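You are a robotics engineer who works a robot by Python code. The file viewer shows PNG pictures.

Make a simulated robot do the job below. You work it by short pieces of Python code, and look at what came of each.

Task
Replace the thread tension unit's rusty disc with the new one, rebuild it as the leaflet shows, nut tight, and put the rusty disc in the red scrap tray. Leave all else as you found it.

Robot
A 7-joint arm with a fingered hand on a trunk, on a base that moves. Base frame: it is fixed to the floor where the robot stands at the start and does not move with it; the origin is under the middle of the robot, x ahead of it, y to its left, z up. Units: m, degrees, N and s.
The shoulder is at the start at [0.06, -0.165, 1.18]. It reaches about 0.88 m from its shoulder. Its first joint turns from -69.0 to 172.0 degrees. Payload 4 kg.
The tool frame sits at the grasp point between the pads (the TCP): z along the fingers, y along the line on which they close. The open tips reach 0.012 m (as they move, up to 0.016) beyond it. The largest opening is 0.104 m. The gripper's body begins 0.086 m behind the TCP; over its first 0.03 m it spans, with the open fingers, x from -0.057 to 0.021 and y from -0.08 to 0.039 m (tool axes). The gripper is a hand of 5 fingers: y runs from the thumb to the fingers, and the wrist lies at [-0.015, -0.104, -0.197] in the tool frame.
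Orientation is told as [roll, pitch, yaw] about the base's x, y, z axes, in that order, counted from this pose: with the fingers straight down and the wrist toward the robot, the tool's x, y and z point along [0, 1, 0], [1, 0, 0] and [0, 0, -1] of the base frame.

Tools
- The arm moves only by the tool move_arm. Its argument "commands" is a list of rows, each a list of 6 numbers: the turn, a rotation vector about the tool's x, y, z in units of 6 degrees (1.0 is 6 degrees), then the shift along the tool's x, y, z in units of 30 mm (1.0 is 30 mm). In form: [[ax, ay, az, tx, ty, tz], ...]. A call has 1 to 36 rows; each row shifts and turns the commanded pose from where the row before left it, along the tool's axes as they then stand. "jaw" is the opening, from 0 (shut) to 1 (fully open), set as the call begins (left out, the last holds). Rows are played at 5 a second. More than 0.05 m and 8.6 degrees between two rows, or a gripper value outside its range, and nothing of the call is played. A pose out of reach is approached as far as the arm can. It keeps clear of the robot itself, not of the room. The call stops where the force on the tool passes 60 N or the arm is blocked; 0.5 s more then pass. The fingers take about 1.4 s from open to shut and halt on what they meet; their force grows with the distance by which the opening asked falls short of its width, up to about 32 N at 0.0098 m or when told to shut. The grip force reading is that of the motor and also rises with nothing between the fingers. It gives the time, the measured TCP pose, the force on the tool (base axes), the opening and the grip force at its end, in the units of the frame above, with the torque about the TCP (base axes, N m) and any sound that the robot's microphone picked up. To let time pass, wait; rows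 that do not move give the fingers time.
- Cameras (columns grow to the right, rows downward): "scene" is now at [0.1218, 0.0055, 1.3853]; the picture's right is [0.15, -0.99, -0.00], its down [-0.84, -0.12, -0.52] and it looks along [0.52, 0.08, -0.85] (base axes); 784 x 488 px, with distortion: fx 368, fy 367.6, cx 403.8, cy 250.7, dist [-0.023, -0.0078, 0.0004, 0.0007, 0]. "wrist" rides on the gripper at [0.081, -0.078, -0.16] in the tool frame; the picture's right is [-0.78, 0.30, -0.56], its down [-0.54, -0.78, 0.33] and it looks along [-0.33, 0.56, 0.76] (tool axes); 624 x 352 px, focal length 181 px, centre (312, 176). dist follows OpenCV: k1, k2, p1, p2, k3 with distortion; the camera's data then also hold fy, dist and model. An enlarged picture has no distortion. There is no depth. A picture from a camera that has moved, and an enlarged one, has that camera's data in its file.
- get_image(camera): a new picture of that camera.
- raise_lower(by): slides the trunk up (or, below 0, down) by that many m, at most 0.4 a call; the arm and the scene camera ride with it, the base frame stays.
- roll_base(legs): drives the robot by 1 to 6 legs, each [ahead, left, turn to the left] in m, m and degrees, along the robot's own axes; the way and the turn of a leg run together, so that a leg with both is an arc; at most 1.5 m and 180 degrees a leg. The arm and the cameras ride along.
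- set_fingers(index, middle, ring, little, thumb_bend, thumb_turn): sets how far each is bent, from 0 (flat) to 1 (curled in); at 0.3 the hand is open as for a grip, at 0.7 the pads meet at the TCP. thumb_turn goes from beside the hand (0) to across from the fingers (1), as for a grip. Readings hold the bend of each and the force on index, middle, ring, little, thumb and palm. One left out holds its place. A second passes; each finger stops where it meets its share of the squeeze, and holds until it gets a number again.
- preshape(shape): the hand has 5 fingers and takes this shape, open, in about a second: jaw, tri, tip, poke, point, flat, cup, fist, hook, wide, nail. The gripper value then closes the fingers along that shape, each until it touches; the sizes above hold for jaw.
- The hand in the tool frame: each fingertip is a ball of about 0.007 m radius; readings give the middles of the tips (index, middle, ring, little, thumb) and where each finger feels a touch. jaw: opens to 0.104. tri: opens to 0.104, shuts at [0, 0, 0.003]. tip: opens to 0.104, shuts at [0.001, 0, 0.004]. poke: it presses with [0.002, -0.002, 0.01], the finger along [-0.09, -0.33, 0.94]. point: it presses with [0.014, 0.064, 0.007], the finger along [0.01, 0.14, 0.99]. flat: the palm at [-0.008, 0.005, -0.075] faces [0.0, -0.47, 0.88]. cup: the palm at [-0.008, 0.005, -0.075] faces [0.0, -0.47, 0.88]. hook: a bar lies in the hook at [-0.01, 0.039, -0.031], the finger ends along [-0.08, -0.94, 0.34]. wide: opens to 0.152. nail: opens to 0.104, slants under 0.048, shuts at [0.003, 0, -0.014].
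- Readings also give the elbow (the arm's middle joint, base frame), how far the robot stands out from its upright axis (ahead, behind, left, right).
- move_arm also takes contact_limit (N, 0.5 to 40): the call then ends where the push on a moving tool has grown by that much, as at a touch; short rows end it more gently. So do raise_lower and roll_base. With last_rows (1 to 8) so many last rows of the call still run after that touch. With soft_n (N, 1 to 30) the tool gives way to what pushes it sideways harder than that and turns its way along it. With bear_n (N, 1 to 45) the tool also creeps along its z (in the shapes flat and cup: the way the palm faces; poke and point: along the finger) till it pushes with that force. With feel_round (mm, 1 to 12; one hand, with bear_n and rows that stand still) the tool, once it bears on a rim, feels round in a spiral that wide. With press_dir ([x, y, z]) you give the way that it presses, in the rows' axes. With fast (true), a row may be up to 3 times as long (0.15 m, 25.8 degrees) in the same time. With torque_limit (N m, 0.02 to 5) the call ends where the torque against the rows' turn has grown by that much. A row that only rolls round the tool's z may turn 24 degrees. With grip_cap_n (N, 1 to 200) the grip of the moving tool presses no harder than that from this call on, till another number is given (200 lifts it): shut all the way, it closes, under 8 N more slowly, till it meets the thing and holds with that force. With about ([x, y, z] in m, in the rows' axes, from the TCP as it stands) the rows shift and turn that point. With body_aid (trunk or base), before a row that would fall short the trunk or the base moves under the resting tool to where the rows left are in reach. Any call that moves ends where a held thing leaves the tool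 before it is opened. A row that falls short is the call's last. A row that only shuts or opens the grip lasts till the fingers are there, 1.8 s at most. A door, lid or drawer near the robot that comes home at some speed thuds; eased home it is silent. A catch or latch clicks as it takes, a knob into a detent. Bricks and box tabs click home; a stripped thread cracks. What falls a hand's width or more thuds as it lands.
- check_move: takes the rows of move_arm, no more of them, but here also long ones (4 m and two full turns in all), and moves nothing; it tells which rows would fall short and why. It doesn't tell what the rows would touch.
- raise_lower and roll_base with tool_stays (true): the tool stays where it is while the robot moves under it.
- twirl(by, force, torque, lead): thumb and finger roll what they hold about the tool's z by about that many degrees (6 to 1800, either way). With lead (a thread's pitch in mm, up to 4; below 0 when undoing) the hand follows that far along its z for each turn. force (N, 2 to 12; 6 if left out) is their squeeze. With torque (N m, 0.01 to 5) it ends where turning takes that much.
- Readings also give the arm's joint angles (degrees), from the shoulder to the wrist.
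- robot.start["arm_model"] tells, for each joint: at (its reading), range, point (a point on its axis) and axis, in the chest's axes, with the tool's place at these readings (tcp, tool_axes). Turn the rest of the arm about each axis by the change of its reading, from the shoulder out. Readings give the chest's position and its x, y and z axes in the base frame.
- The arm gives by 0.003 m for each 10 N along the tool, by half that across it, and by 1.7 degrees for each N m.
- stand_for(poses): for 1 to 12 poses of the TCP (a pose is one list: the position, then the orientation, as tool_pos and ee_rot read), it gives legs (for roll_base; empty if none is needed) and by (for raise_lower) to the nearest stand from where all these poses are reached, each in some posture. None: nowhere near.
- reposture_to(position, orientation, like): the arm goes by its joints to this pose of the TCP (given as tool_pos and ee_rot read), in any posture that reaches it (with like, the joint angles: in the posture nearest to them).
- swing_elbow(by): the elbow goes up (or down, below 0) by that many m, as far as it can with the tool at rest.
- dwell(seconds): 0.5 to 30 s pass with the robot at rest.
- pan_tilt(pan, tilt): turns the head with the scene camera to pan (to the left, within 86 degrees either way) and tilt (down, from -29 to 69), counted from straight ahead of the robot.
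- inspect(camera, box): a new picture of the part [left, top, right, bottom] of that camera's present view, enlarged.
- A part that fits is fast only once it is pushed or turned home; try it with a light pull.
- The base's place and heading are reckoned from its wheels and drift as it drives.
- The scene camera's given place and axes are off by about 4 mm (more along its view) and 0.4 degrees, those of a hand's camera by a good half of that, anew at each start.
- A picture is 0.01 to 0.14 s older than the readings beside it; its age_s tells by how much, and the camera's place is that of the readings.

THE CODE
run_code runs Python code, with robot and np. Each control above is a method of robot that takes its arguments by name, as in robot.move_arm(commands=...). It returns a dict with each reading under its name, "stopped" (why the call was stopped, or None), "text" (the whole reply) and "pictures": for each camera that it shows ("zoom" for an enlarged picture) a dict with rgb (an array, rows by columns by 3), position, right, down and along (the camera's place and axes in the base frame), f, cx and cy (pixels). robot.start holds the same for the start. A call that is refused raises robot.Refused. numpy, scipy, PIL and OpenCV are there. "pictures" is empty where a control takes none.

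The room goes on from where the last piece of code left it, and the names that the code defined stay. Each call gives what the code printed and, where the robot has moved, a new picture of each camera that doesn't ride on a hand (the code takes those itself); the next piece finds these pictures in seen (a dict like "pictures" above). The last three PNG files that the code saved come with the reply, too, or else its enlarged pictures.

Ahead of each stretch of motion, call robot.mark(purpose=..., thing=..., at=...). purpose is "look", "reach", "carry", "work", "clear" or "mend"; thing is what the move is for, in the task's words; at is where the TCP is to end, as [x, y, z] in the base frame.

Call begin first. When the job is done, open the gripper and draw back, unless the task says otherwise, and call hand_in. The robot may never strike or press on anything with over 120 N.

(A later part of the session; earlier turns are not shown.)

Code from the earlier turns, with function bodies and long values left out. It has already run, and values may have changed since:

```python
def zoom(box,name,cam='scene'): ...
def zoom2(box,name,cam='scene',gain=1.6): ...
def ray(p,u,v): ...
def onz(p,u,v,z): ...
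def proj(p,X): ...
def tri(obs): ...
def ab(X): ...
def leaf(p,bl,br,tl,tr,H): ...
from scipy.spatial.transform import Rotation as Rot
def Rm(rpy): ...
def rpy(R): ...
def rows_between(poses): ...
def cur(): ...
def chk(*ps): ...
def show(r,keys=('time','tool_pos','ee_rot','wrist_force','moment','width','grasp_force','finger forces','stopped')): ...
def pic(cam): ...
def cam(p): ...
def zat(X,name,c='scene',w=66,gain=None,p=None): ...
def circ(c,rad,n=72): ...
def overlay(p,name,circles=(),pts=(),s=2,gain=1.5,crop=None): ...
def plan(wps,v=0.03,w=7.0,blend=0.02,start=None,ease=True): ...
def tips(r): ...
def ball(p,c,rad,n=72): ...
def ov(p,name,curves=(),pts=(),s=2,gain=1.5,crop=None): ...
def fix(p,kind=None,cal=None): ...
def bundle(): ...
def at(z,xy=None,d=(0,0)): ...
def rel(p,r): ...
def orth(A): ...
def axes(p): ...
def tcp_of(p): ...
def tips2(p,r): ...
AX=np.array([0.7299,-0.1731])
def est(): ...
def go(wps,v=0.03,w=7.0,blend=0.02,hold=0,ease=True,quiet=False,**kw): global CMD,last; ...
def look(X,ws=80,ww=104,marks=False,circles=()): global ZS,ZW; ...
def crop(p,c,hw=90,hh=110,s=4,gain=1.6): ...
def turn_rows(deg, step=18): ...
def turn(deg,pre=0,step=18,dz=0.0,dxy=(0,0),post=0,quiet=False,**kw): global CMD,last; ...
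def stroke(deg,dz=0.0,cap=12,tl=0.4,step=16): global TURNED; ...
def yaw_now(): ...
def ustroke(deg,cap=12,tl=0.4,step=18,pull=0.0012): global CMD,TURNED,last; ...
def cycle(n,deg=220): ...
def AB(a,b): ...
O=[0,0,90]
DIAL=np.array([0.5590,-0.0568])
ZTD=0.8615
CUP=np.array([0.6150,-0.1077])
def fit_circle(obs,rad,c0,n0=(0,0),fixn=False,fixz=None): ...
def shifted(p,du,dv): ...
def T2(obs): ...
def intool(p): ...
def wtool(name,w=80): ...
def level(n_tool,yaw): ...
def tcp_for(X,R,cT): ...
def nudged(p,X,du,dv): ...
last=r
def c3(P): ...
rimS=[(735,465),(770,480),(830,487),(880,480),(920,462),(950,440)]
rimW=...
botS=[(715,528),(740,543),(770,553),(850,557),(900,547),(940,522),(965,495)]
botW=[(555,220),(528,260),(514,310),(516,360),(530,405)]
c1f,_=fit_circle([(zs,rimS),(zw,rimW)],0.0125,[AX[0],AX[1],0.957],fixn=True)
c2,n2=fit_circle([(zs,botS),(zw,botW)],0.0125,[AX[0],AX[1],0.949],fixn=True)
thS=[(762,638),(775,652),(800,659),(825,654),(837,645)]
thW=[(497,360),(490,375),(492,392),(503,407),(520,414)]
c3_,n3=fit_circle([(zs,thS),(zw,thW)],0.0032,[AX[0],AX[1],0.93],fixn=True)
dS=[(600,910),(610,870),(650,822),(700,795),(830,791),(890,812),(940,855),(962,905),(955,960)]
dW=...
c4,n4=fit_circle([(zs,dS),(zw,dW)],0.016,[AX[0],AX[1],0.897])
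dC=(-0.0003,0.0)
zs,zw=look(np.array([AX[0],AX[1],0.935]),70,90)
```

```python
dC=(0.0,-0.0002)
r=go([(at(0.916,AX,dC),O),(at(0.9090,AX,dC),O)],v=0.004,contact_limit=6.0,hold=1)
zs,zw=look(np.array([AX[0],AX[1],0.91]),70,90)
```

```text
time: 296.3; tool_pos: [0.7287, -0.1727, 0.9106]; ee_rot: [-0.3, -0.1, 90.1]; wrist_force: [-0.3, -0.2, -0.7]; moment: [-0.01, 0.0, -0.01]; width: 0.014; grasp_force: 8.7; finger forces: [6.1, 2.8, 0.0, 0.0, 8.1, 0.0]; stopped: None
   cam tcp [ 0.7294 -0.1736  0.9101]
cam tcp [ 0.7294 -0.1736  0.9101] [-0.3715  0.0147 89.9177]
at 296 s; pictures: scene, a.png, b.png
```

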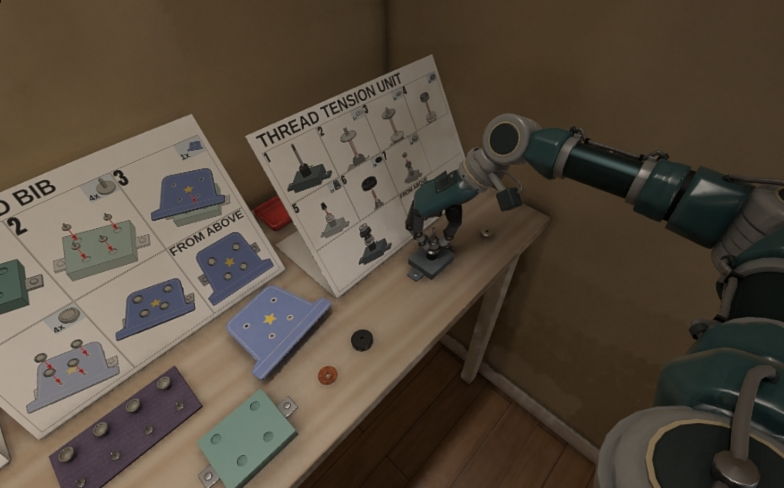

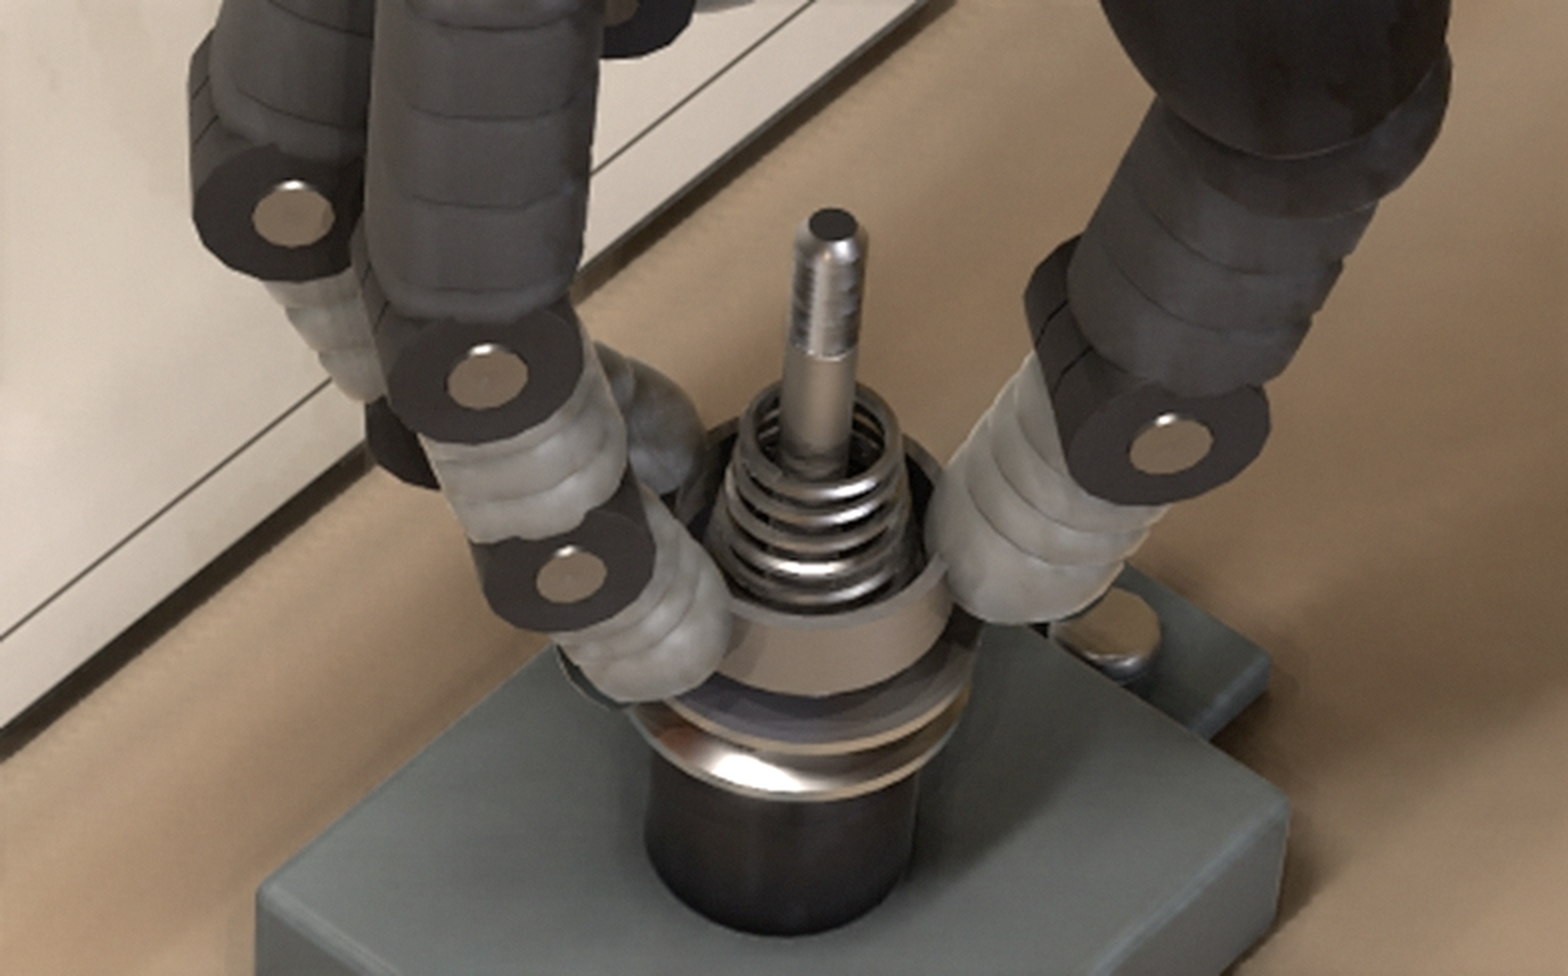

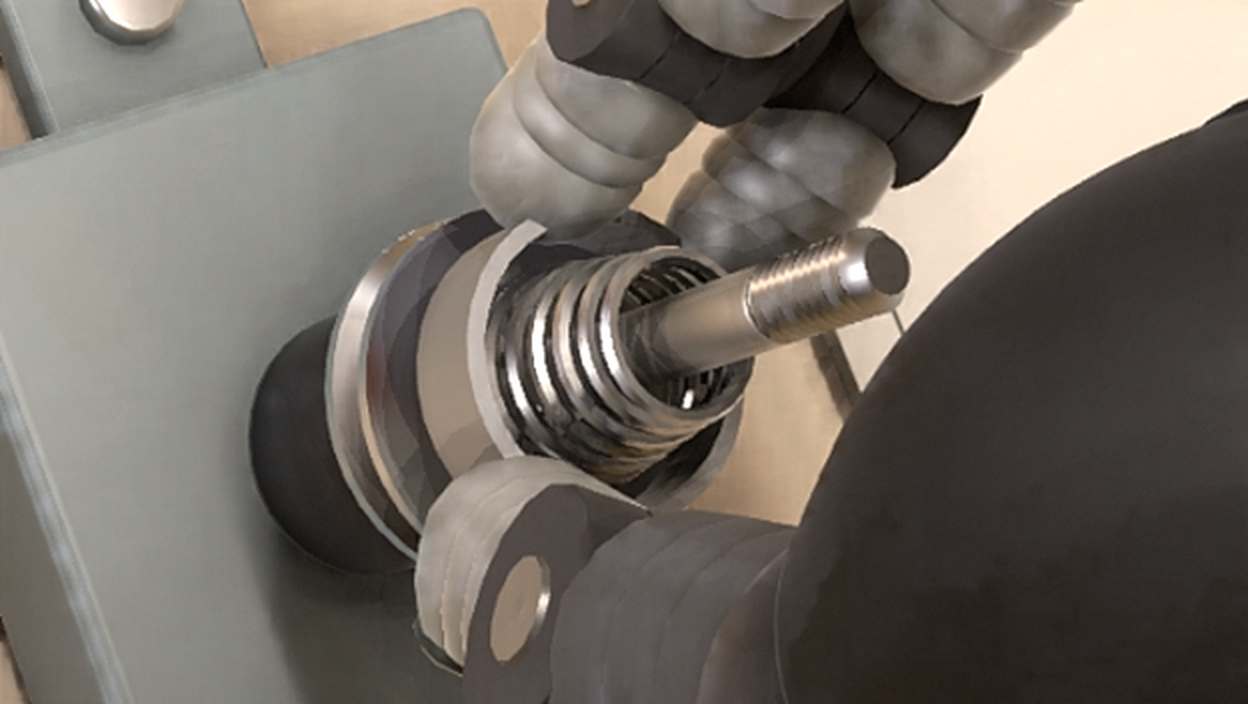

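```python
robot.mark(purpose='clear',thing='cup with spring',at=[float(AX[0]),float(AX[1]),0.962])
r=robot.move_arm(commands=[[0.]*6]*2,jaw=0.050/0.104);last=r;show(r)
zs,zw=look(np.array([AX[0],AX[1],0.91]),70,90)
import shutil; shutil.copy('a.png','c.png')
r=go([(at(0.962,AX,dC),O)],v=0.018,quiet=True,ease=False)
robot.mark(purpose='reach',thing='dial',at=[float(DIAL[0]),float(DIAL[1]),float(ZTD)])
r=go([(at(0.968,AX,(-0.04,0.025)),O),(at(0.93,DIAL,(0.02,-0.013)),O),(at(0.895,DIAL),O)],v=0.03,blend=0.03)
zs,zw=look(np.array([DIAL[0],DIAL[1],0.858]),70,90,circles=[(np.array([DIAL[0],DIAL[1],0.8615]),0.018)])
```

```text
time: 298.1; tool_pos: [0.7287, -0.1727, 0.9108]; ee_rot: [-0.3, -0.1, 90.1]; wrist_force: [-0.8, 0.0, -1.1]; moment: [0.0, 0.02, 0.01]; width: 0.0503; grasp_force: 0.0; finger forces: [0.1, 0.0, 0.1, 0.0, 0.0, 0.0]; stopped: None
cam tcp [ 0.7294 -0.1735  0.9103] [-0.3747  0.0123 89.9247]
time: 301.5; tool_pos: [0.5593, -0.0562, 0.8978]; ee_rot: [-0.3, -0.1, 90.1]; wrist_force: [-0.3, -0.3, -0.1]; moment: [0.02, 0.02, 0.01]; width: 0.0503; grasp_force: 0.2; finger forces: [0.0, 0.0, 0.0, 0.0, 0.0, 0.0]; stopped: None
   cam tcp [ 0.5583 -0.0561  0.8968]
cam tcp [ 0.5583 -0.0561  0.8968] [-0.378  -0.1827 90.0304]
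at 302 s; pictures: scene, c.png, a.png, b.png
```

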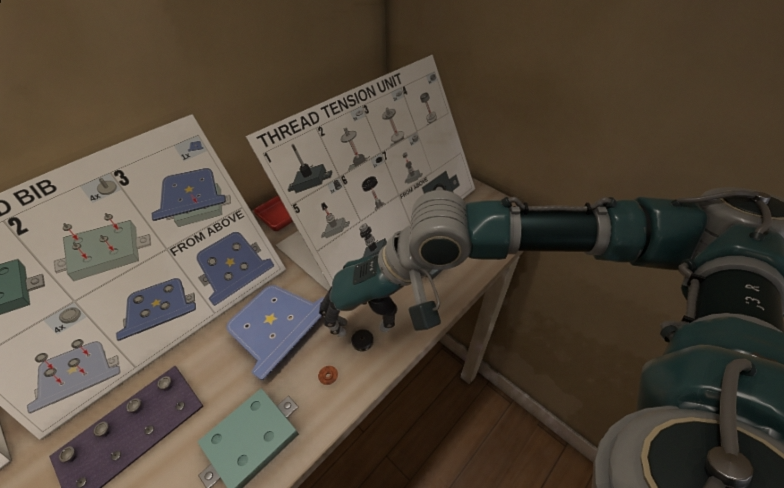

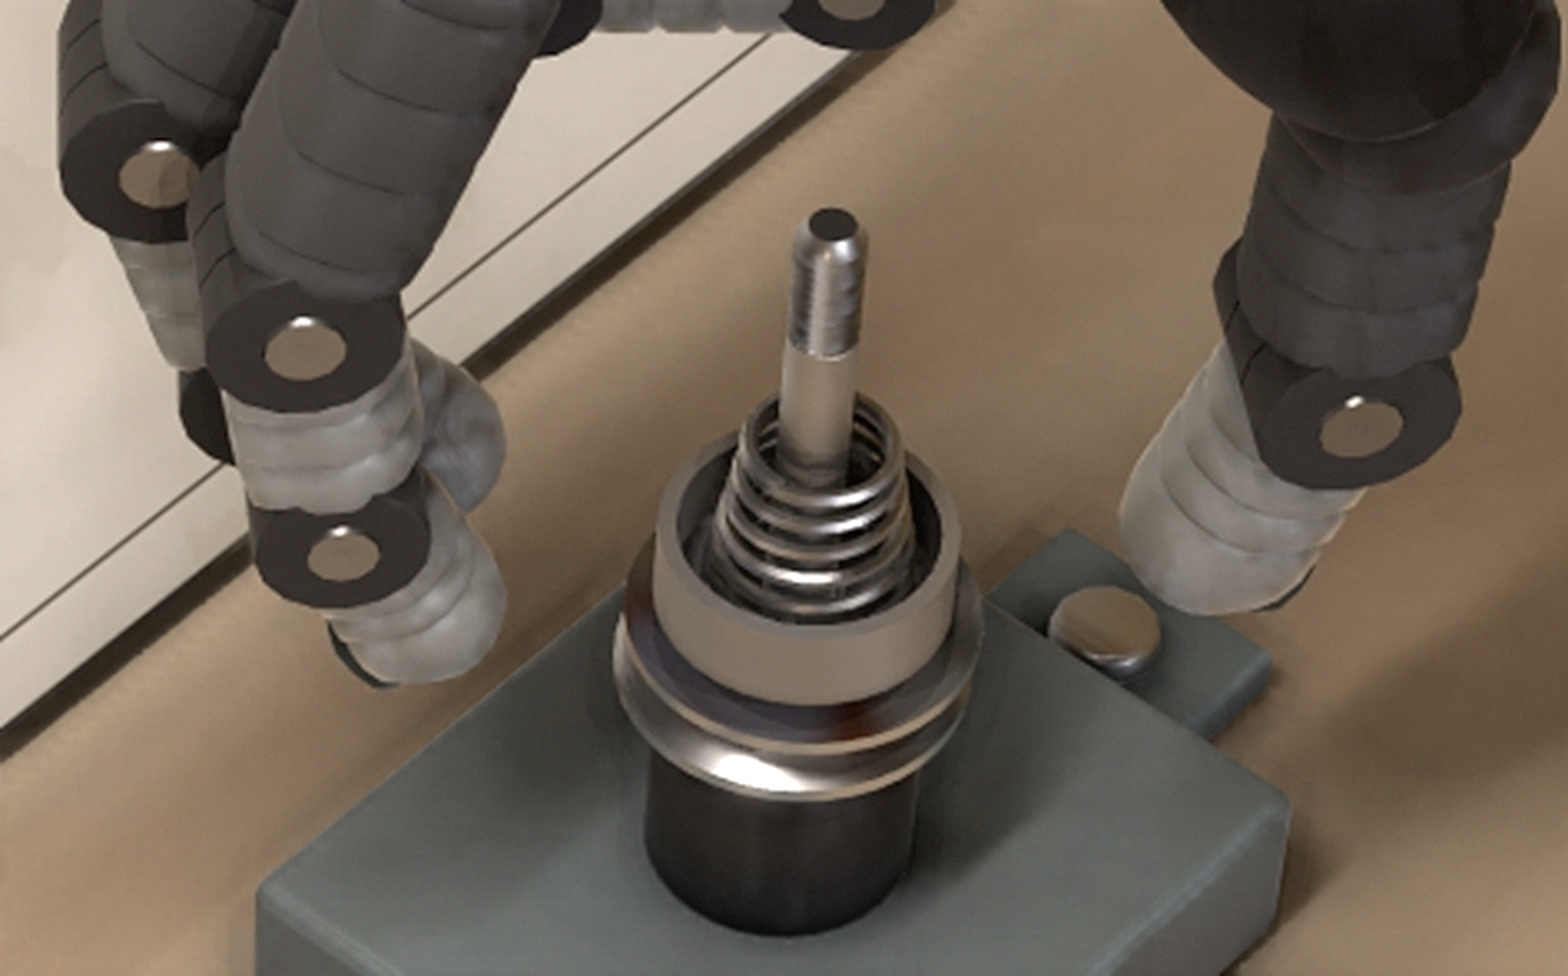

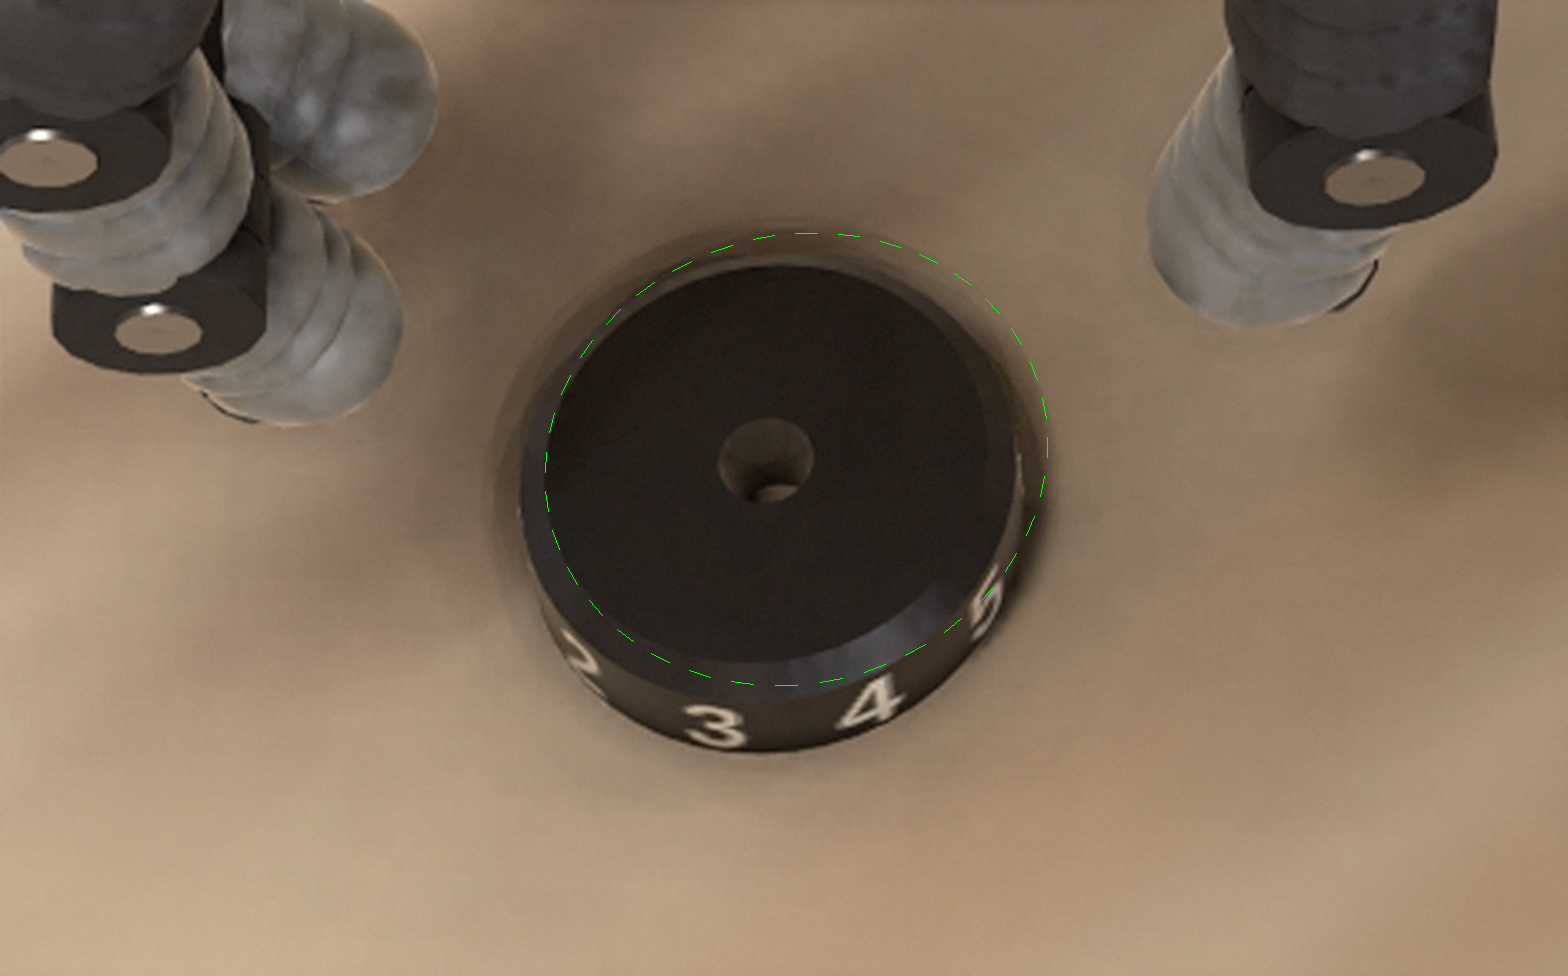

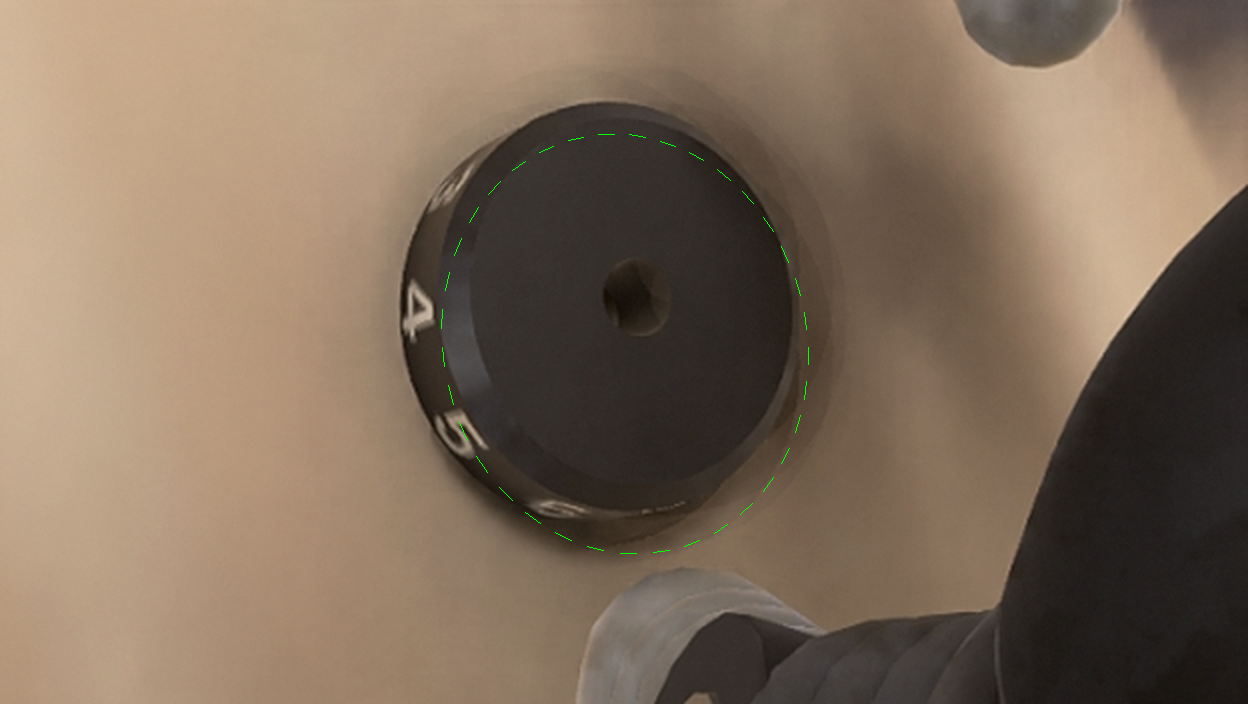

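```python
hS=[(766,418),(814,459),(767,503),(718,461)];hW=[(637,258),(671,298),(640,336),(603,296)]
cd,_=fit_circle([(zs,hS),(zw,hW)],0.0035,[DIAL[0],DIAL[1],0.861],fixn=True)
D2=cd[:2]+np.array([0.0003,-0.0003])
r=go([(at(0.875,D2),O),(at(ZTD-0.0003,D2),O)],v=0.009,hold=1,quiet=True);show(r)
r=robot.move_arm(commands=[[0.]*6]*2,jaw=0,grip_cap_n=8);last=r;show(r);print(r['touch'],r['fingertips'])
zs,zw=look(np.array([D2[0],D2[1],0.858]),70,90)
```

```text
centre [ 0.5562 -0.0552  0.8658] normal [0. 0. 1.] tilt 0.0 az 31.4 rms 0.71
time: 303.0; tool_pos: [0.5558, -0.0548, 0.8624]; ee_rot: [-0.3, -0.1, 90.0]; wrist_force: [0.5, -0.3, -0.9]; moment: [0.01, 0.01, -0.02]; width: 0.0503; grasp_force: 0.0; finger forces: [0.1, 0.0, 0.0, 0.0, 0.1, 0.0]; stopped: None
time: 304.7; tool_pos: [0.5558, -0.0547, 0.8628]; ee_rot: [-0.3, -0.1, 90.1]; wrist_force: [-0.1, 0.0, 0.0]; moment: [-0.04, -0.03, 0.02]; width: 0.0304; grasp_force: 4.9; finger forces: [1.1, 1.9, 0.0, 0.1, 3.1, 0.1]; stopped: None
[[0.0065, 0.0137, 0.0049], [-0.0059, 0.0149, 0.0042], None, None, [-0.0003, -0.0197, 0.0053]] [[0.009, 0.0186, 0.0041], [-0.009, 0.02, 0.0037], [-0.0245, -0.0074, -0.0586], [-0.0362, -0.0083, -0.0646], [0.0008, -0.025, 0.0025]]
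cam tcp [ 0.555  -0.0545  0.8625] [-0.3229  0.0379 89.907 ]
at 305 s; pictures: scene, a.png, b.png
```

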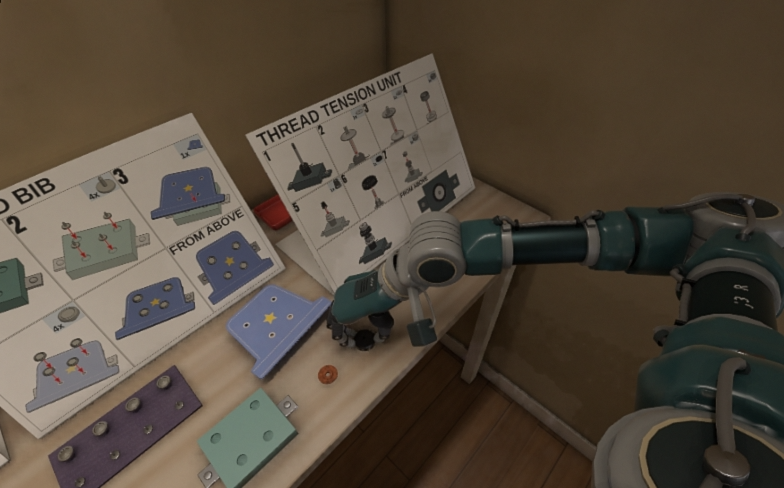

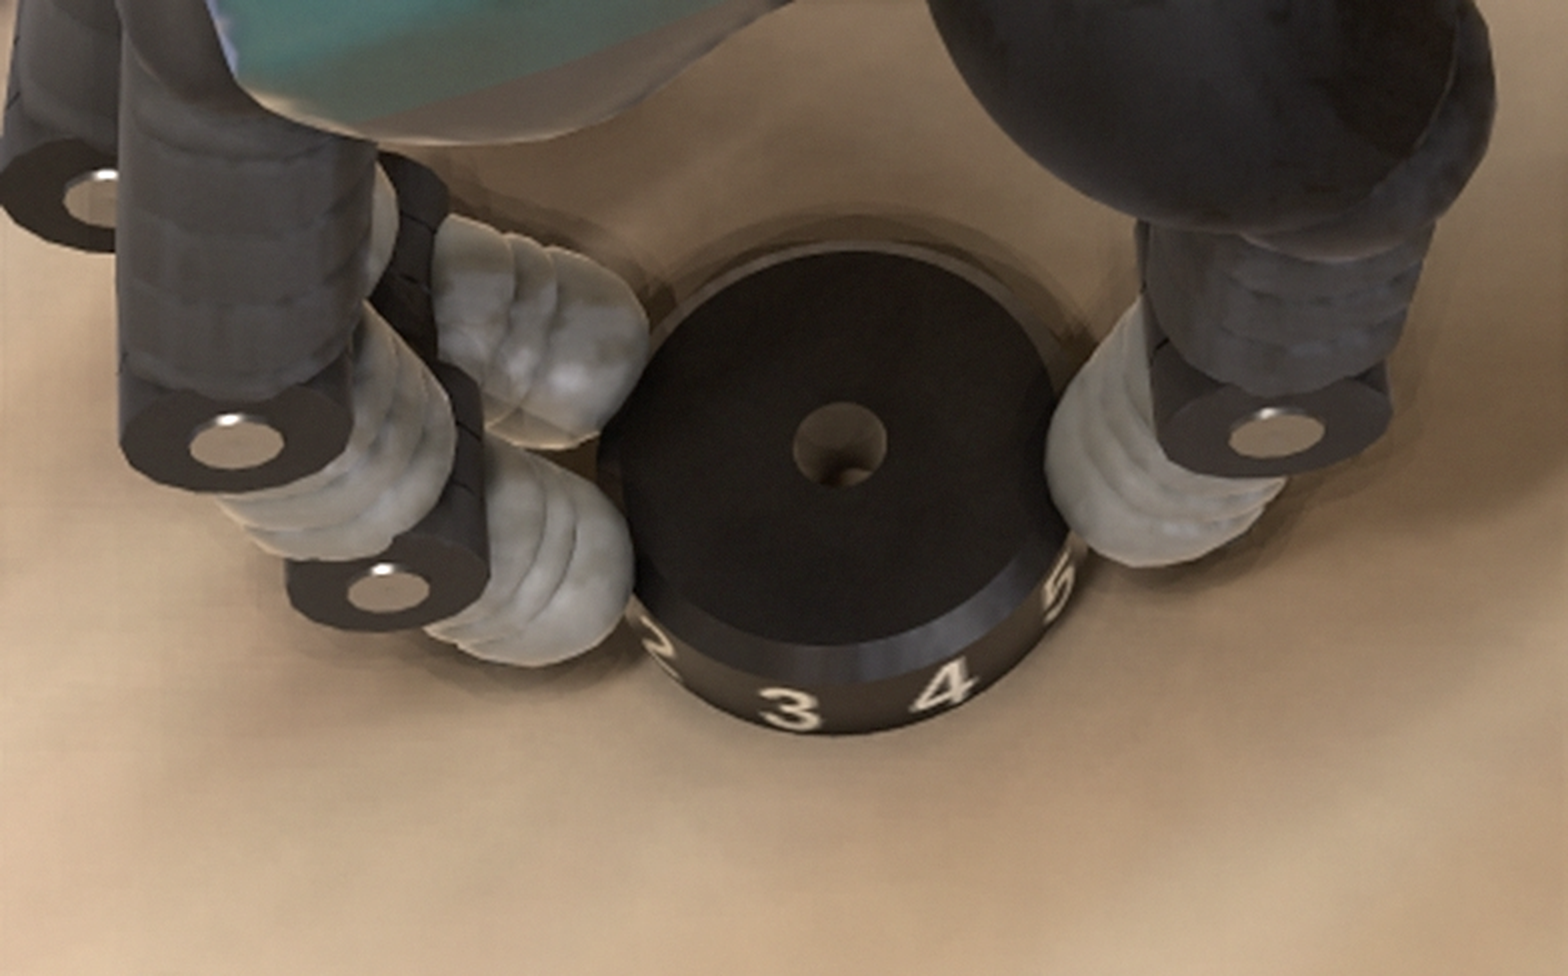

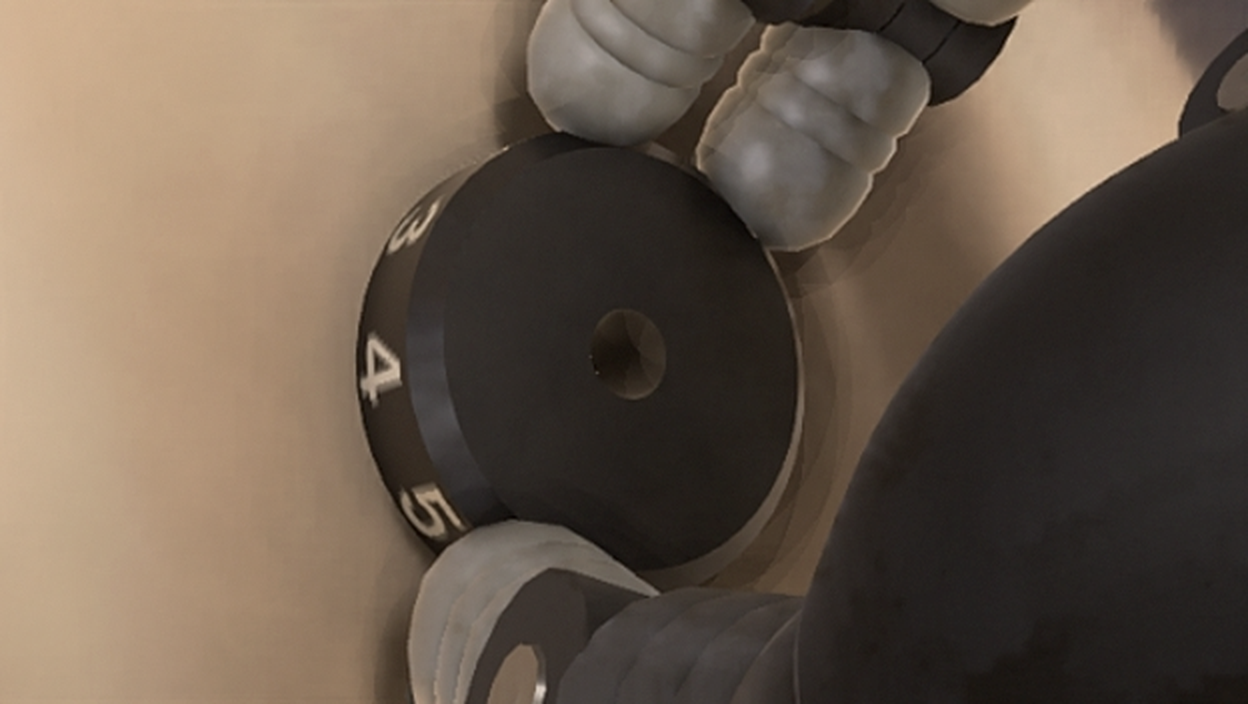

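```python
robot.mark(purpose='carry',thing='dial',at=[float(AX[0]),float(AX[1]),0.928])
r=go([(at(0.872,D2),O)],v=0.005,quiet=True,ease=False);show(r);print(r['touch'],r['fingertips'])
ok=r['width']>0.024 and min(r['finger forces'][0],r['finger forces'][1],r['finger forces'][4])>0.8
if ok:
    T=[t for t in r['touch'] if t];cc,rr=c3(T);print(cc,rr)
    off=-(Rm(O)@np.r_[cc,0])[:2];print('off',off)
    r=go([(at(0.95,D2,(0.035,-0.024)),O),(at(0.974,AX,(-0.045,0.03)),O),(at(0.962,AX,off),O)],v=0.025,blend=0.03,hold=1)
    print(last['touch'],last['fingertips'])
    zs,zw=look(np.array([AX[0],AX[1],0.945]),70,90)
else:
    zs,zw=look(np.array([D2[0],D2[1],0.865]),70,90)
```

```text
time: 306.2; tool_pos: [0.5553, -0.0534, 0.8738]; ee_rot: [-0.3, -0.1, 90.1]; wrist_force: [-0.1, 1.0, 1.2]; moment: [-0.01, 0.0, 0.01]; width: 0.0075; grasp_force: 0.0; finger forces: [0.0, 0.0, 0.1, 0.0, 0.0, 0.0]; stopped: stopped in row 3: the held thing left the tool; the commanded pose is now the measured one
Traceback (most recent call last):
  File "code94", line 2, in <module>
    r=go([(at(0.872,D2),O)],v=0.005,quiet=True,ease=False);show(r);print(r['touch'],r['fingertips'])
                                                                         ~^^^^^^^^^
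KeyError: 'touch'
at 306 s; pictures: scene
```

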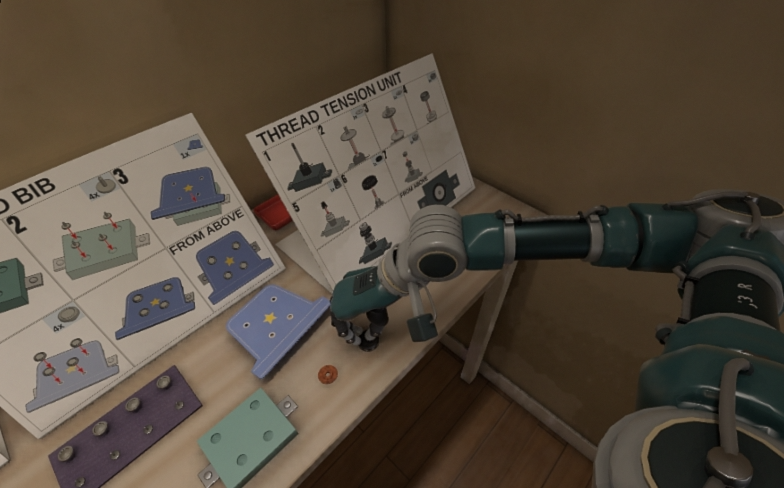

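```python
print(last['text'])
zs,zw=look(np.array([D2[0],D2[1],0.860]),70,90)
```

```text
time: 306.2
tool_pos: [0.5553, -0.0534, 0.8738]
ee_rot: [-0.3, -0.1, 90.1]
wrist_force: [-0.1, 1.0, 1.2]
moment: [-0.01, 0.0, 0.01]
width: 0.0075
grasp_force: 0.0
shape: tri
bend: [0.67, 0.68, 0.95, 0.96, 0.66, 1.0]
finger forces: [0.0, 0.0, 0.1, 0.0, 0.0, 0.0]
fingertips: [[0.0094, 0.0099, 0.0041], [-0.0082, 0.0087, 0.0038], [-0.0246, -0.0065, -0.0545], [-0.0356, -0.0078, -0.0615], [0.0004, -0.0133, 0.0029]]
joint angles: [65.0, 67.4, -82.0, 127.7, 74.4, -46.9, -2.7]
elbow: [0.5393, -0.474, 1.1123]
joints allow a turn about the tool's z of: [140.0, -190.0]
trunk travel left (down, up): [-0.668, 0.242]
robot x, y, heading: [0.1459, -0.1444, 27.5]
stands out: [0.472, 0.24, 0.24, 0.543]
chest position: [0.1478, -0.1483, 1.1738]
chest axes: [[0.8877, 0.4604, -0.0018], [-0.4604, 0.8877, 0.0031], [0.003, -0.0019, 1.0]]
head pan, tilt: [-27.1, 48.1]
stopped in row 3: the held thing left the tool; the commanded pose is now the measured one
cam tcp [ 0.5549 -0.0564  0.8744] [-0.3154 -0.0231 89.9683]
at 306 s; pictures: a.png, b.png
```

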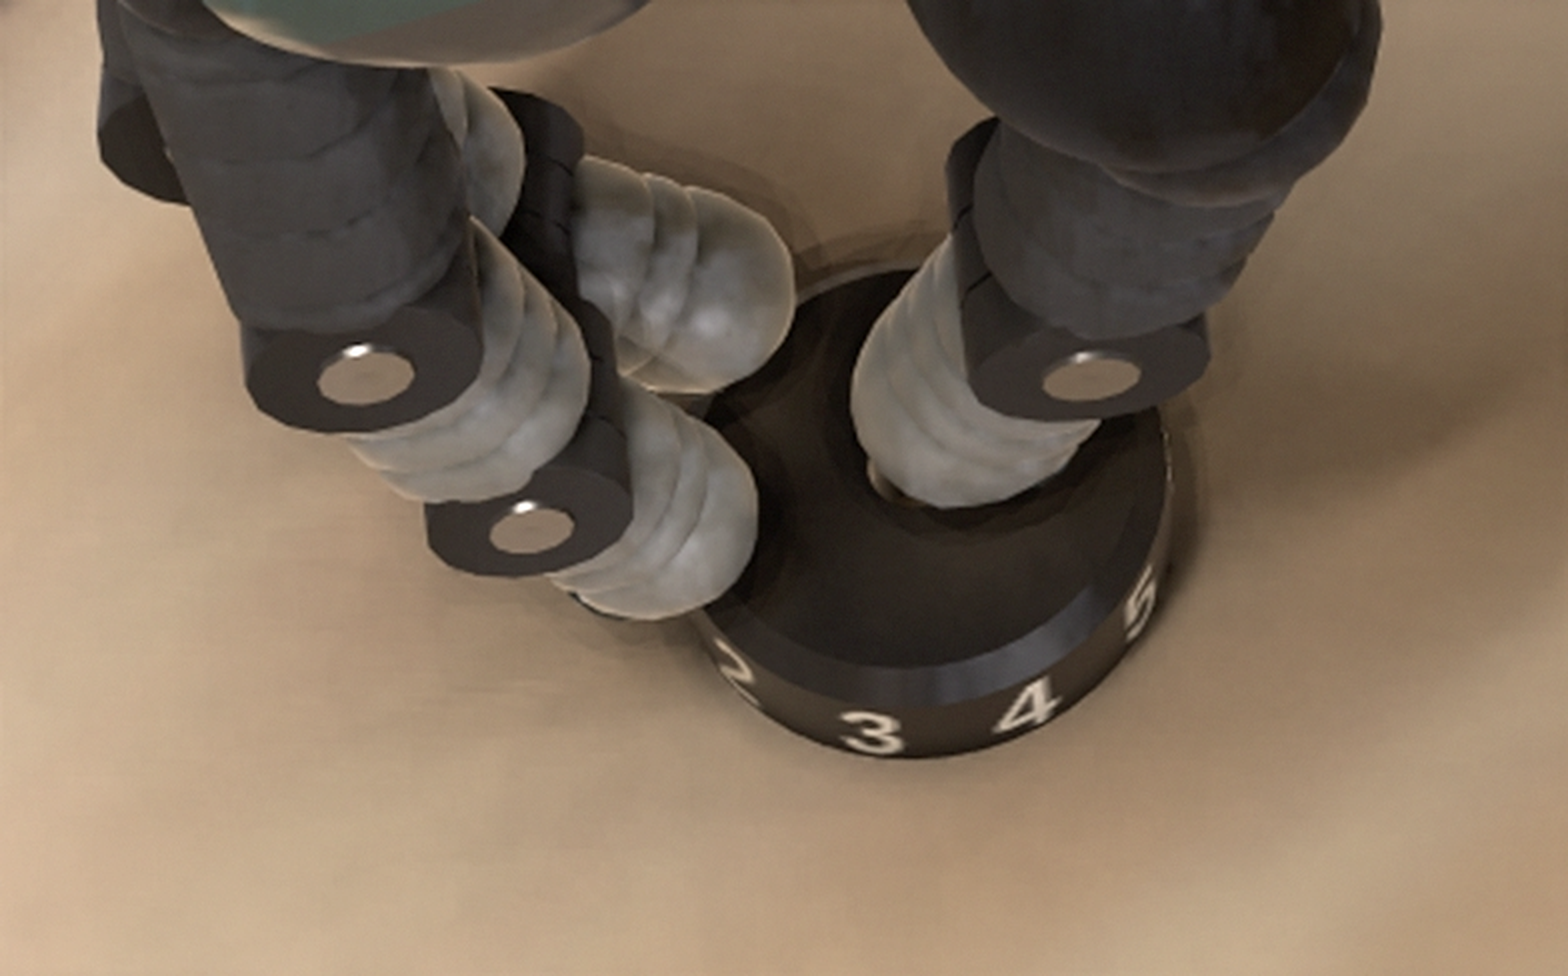

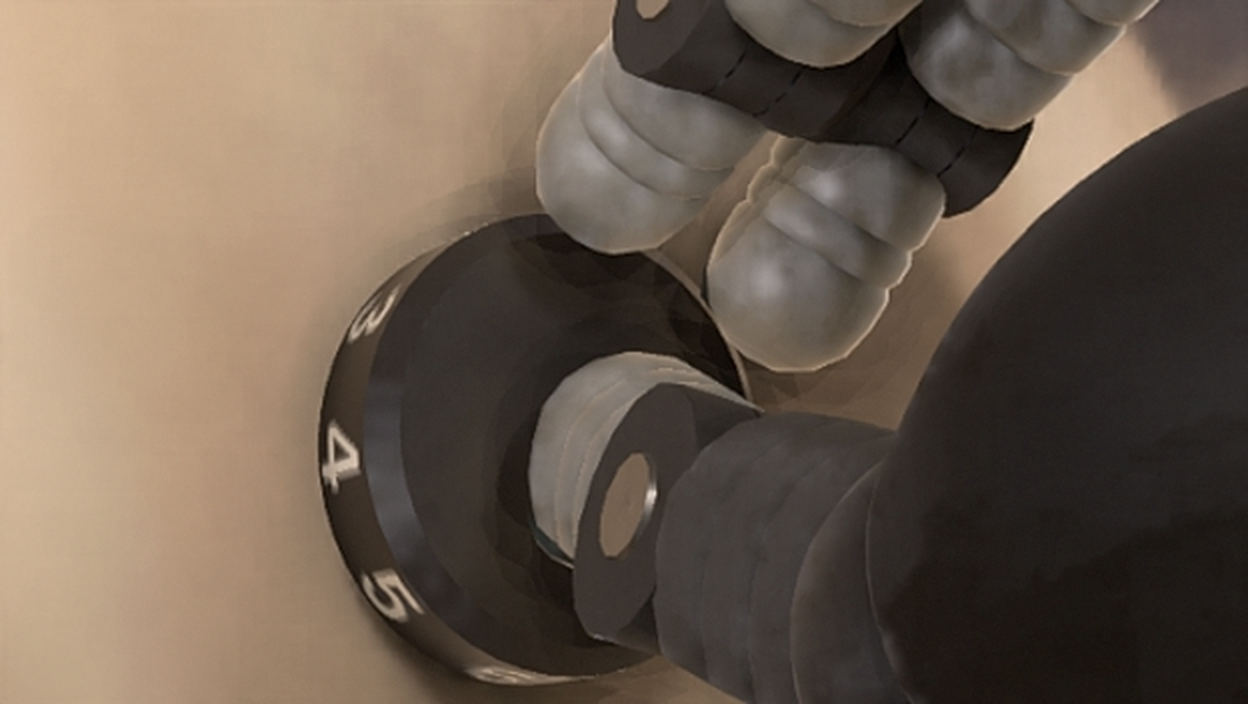

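```python
tS=[(740,610),(800,650),(890,667),(980,655),(1060,615),(1115,540),(1135,470),(830,285),(900,270)]
tW=[(520,240),(450,285),(410,360),(401,430),(415,520),(460,600),(520,655),(580,673)]
cd,_=fit_circle([(zs,tS),(zw,tW)],0.016,[D2[0],D2[1]-0.005,0.861],fixn=True)
cdw,_=fit_circle([(zw,tW)],0.016,[D2[0],D2[1]-0.005,0.861],fixn=True,fixz=0.8605)
cds,_=fit_circle([(zs,tS)],0.016,[D2[0],D2[1]-0.005,0.861],fixn=True,fixz=0.8605)
print(tcp_of(zw['raw'])[0], last['tool_pos'])
RT=Rm(O)@Rot.from_rotvec([-2,0,0],degrees=True).as_matrix()
print('thumb z',(RT@[0,-0.025,0.0025])[2],'index z',(RT@[0.009,0.019,0.004])[2],rpy(RT))
```

```text
centre [ 0.5573 -0.0644  0.8596] normal [-0. -0.  1.] tilt 0.0 az -136.5 rms 4.18
centre [ 0.5561 -0.0655  0.8605] normal [0. 0. 1.] tilt 0.0 az 7.9 rms 2.34
centre [ 0.5574 -0.0637  0.8605] normal [ 0. -0.  1.] tilt 0.0 az -3.2 rms 0.63
[ 0.5549 -0.0564  0.8744] [0.5553, -0.0534, 0.8738]
thumb z -0.0033709644851102638 index z -0.0033344728707288647 [ 0. -2. 90.]
at 306 s; pictures: none, as the robot has not moved
```

```python
t0,R0_=tcp_of(zw['raw'])
CMD=(t0.copy(),Rm([-0.2,0,90]))
D3=cdw[:2]+np.array([0.0,0.001])
robot.mark(purpose='mend',thing='dial',at=[float(D3[0]),float(D3[1]),0.860])
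r=go([(at(0.876,D3),RT)],v=0.004,jaw=0.052/0.104,quiet=True,hold=1)
r=go([(at(0.865,D3),RT)],v=0.005,quiet=True,ease=False)
r=go([(at(0.8575,D3),RT)],v=0.0012,contact_limit=3.0,ease=False,hold=0)
print(r.get('touch'),r['fingertips'],r.get('mean force'))
zs,zw=look(np.array([D3[0],D3[1],0.858]),70,90)
```

```text
time: 309.6; tool_pos: [0.559, -0.0627, 0.8632]; ee_rot: [0.0, -1.8, 90.0]; wrist_force: [-0.3, 0.1, 0.4]; moment: [-0.04, -0.01, -0.03]; width: 0.0509; grasp_force: 0.0; finger forces: [0.1, 0.1, 0.0, 0.0, 1.5, 0.1]; stopped: stopped in row 4: the force on the tool changed by as much as was asked; the commanded pose now lies on the row's line, as far along as the tool got
   cam tcp [ 0.5577 -0.0636  0.8621]
[None, None, None, None, [0.0041, -0.0379, 0.0118]] [[0.009, 0.0323, 0.004], [-0.0084, 0.0328, 0.0049], [-0.0246, -0.0065, -0.0545], [-0.0356, -0.0078, -0.0615], [0.0, -0.0338, 0.0023]] None
cam tcp [ 0.5577 -0.0636  0.8621] [-0.1981 -1.7761 89.9451]
at 310 s; pictures: scene, a.png, b.png
```

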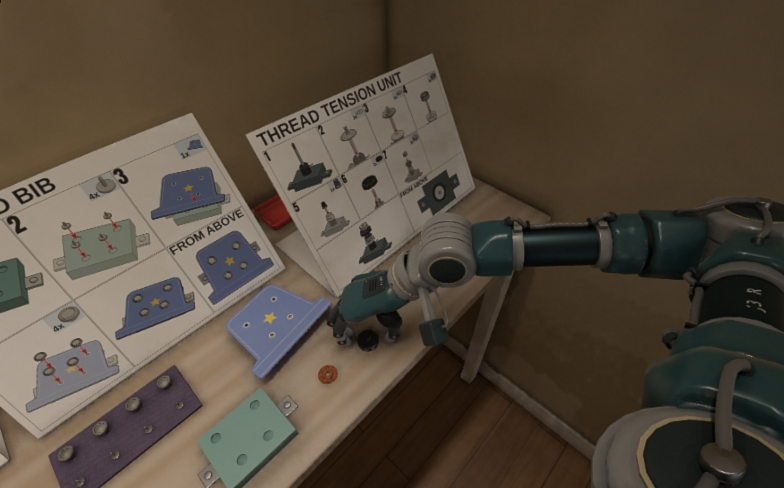

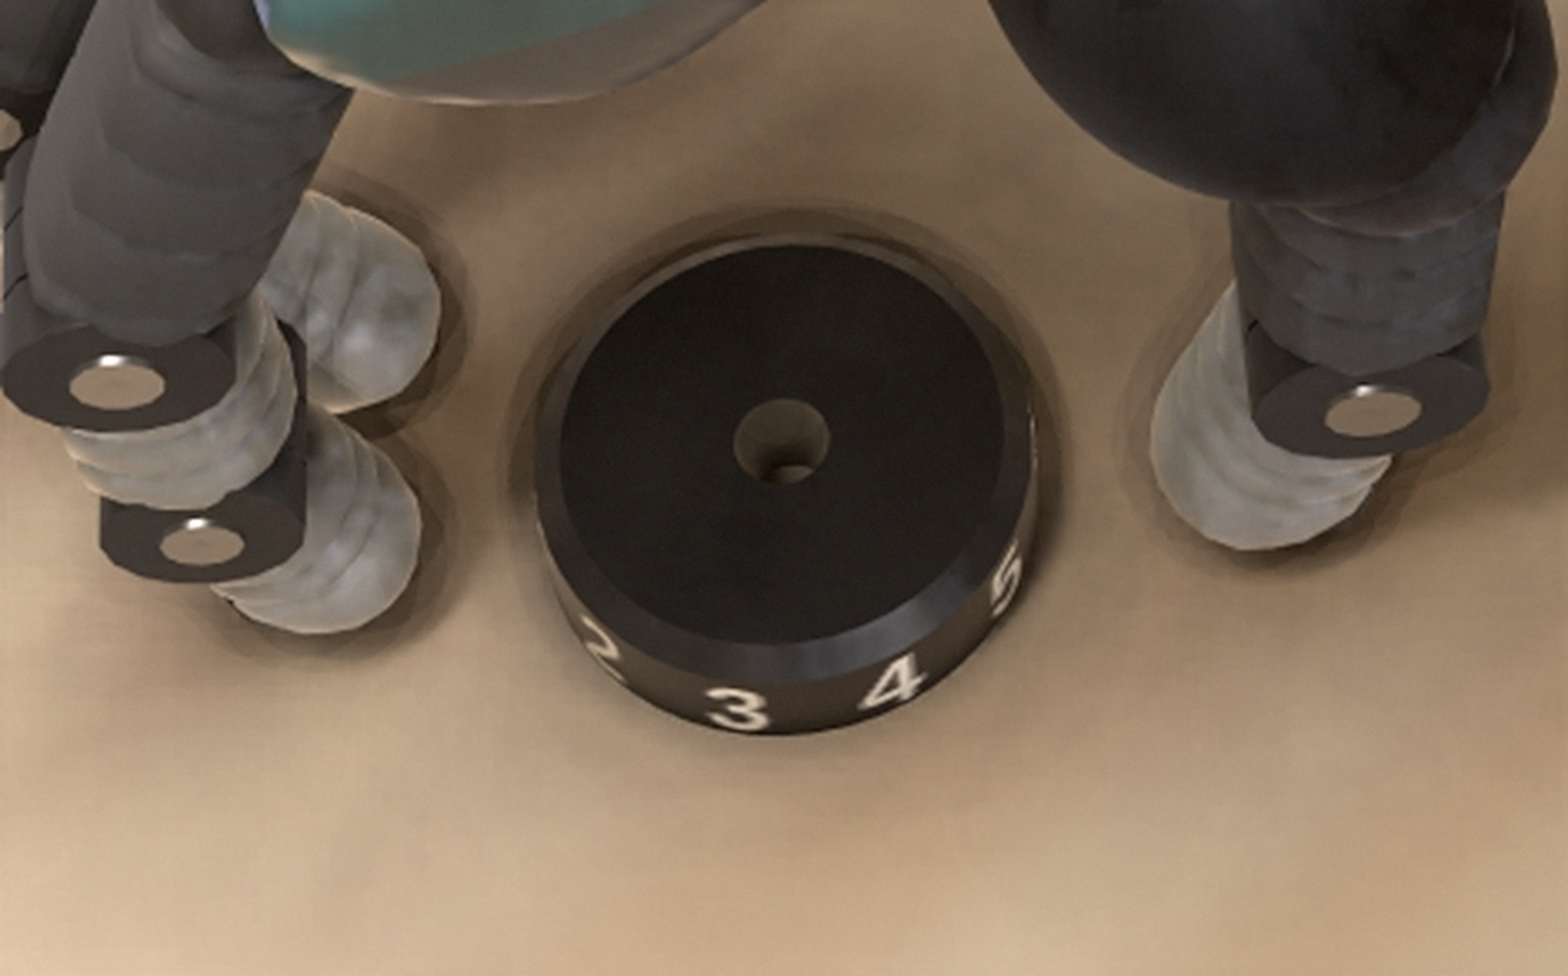

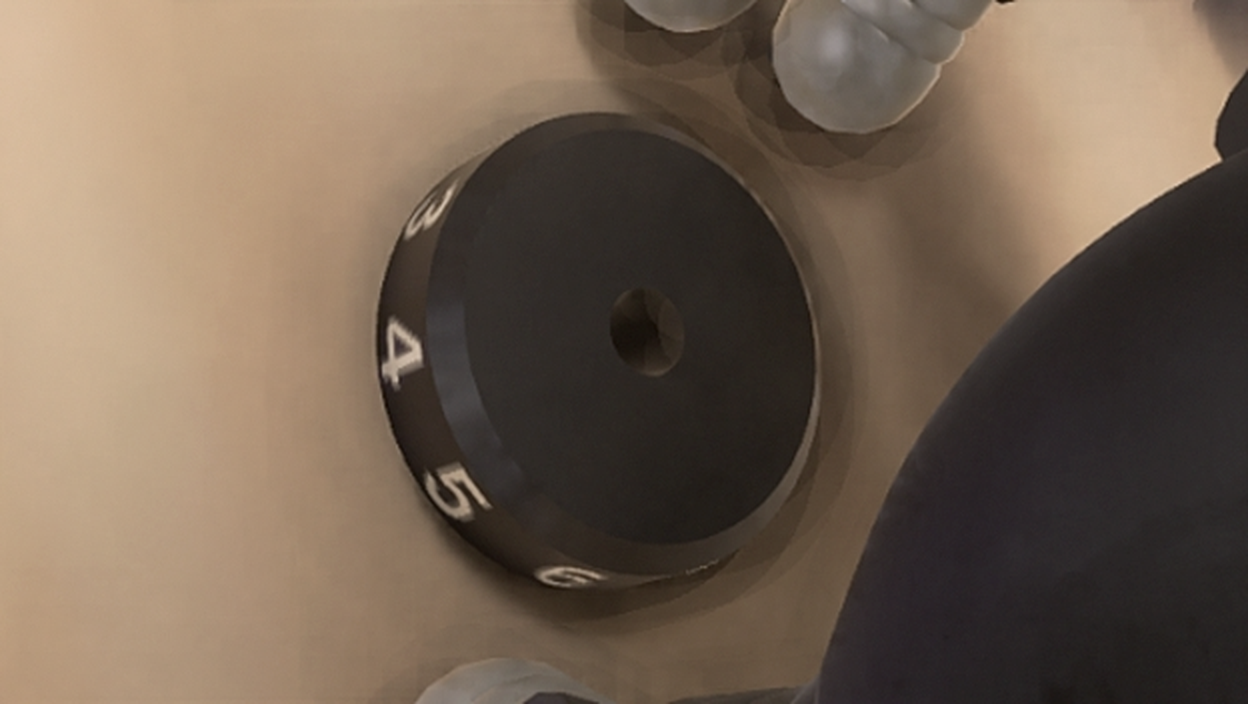

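```python
r=robot.move_arm(commands=[[0.15,0,0,0,0,0.02],[0.15,0,0,0,0,0.02],[0.]*6,[0.]*6],bear_n=4);last=r;show(r);print(r.get('touch'),r['fingertips'])
r=robot.move_arm(commands=[[0.]*6]*3,jaw=0,grip_cap_n=8,bear_n=4);last=r;show(r);print(r.get('touch'),r['fingertips'],r.get('mean force'))
CMD=None
zs,zw=look(np.array([D3[0],D3[1],0.858]),70,90)
```

```text
time: 310.5; tool_pos: [0.5575, -0.0623, 0.8623]; ee_rot: [-0.1, -0.3, 89.8]; wrist_force: [0.1, -0.3, 3.4]; moment: [-0.05, 0.0, 0.04]; width: 0.0518; grasp_force: 0.0; finger forces: [0.0, 0.3, 0.1, 0.1, 2.4, 0.0]; stopped: None
[None, [-0.0126, 0.0322, 0.0116], None, None, [0.0035, -0.0375, 0.0119]] [[0.009, 0.0323, 0.004], [-0.0084, 0.0328, 0.0049], [-0.0246, -0.0065, -0.0545], [-0.0356, -0.0078, -0.0615], [0.0, -0.0338, 0.0023]]
time: 311.6; tool_pos: [0.557, -0.0628, 0.8626]; ee_rot: [0.0, 0.0, 89.8]; wrist_force: [0.1, -1.8, 4.7]; moment: [-0.18, 0.0, 0.0]; width: 0.0316; grasp_force: 0.1; finger forces: [0.6, 0.0, 0.0, 0.0, 4.6, 0.1]; stopped: None
[[0.0043, 0.0197, 0.0119], None, None, None, [0.0039, -0.0345, 0.012]] [[0.01, 0.0182, 0.0043], [-0.0091, 0.0191, 0.0039], [-0.0246, -0.0065, -0.0545], [-0.0356, -0.0078, -0.0615], [0.0001, -0.0305, 0.0036]] [-0.12, -1.55, 4.86]
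cam tcp [ 0.557  -0.0637  0.862 ] [-0.0956 -0.045  89.745 ]
at 312 s; pictures: scene, a.png, b.png
```

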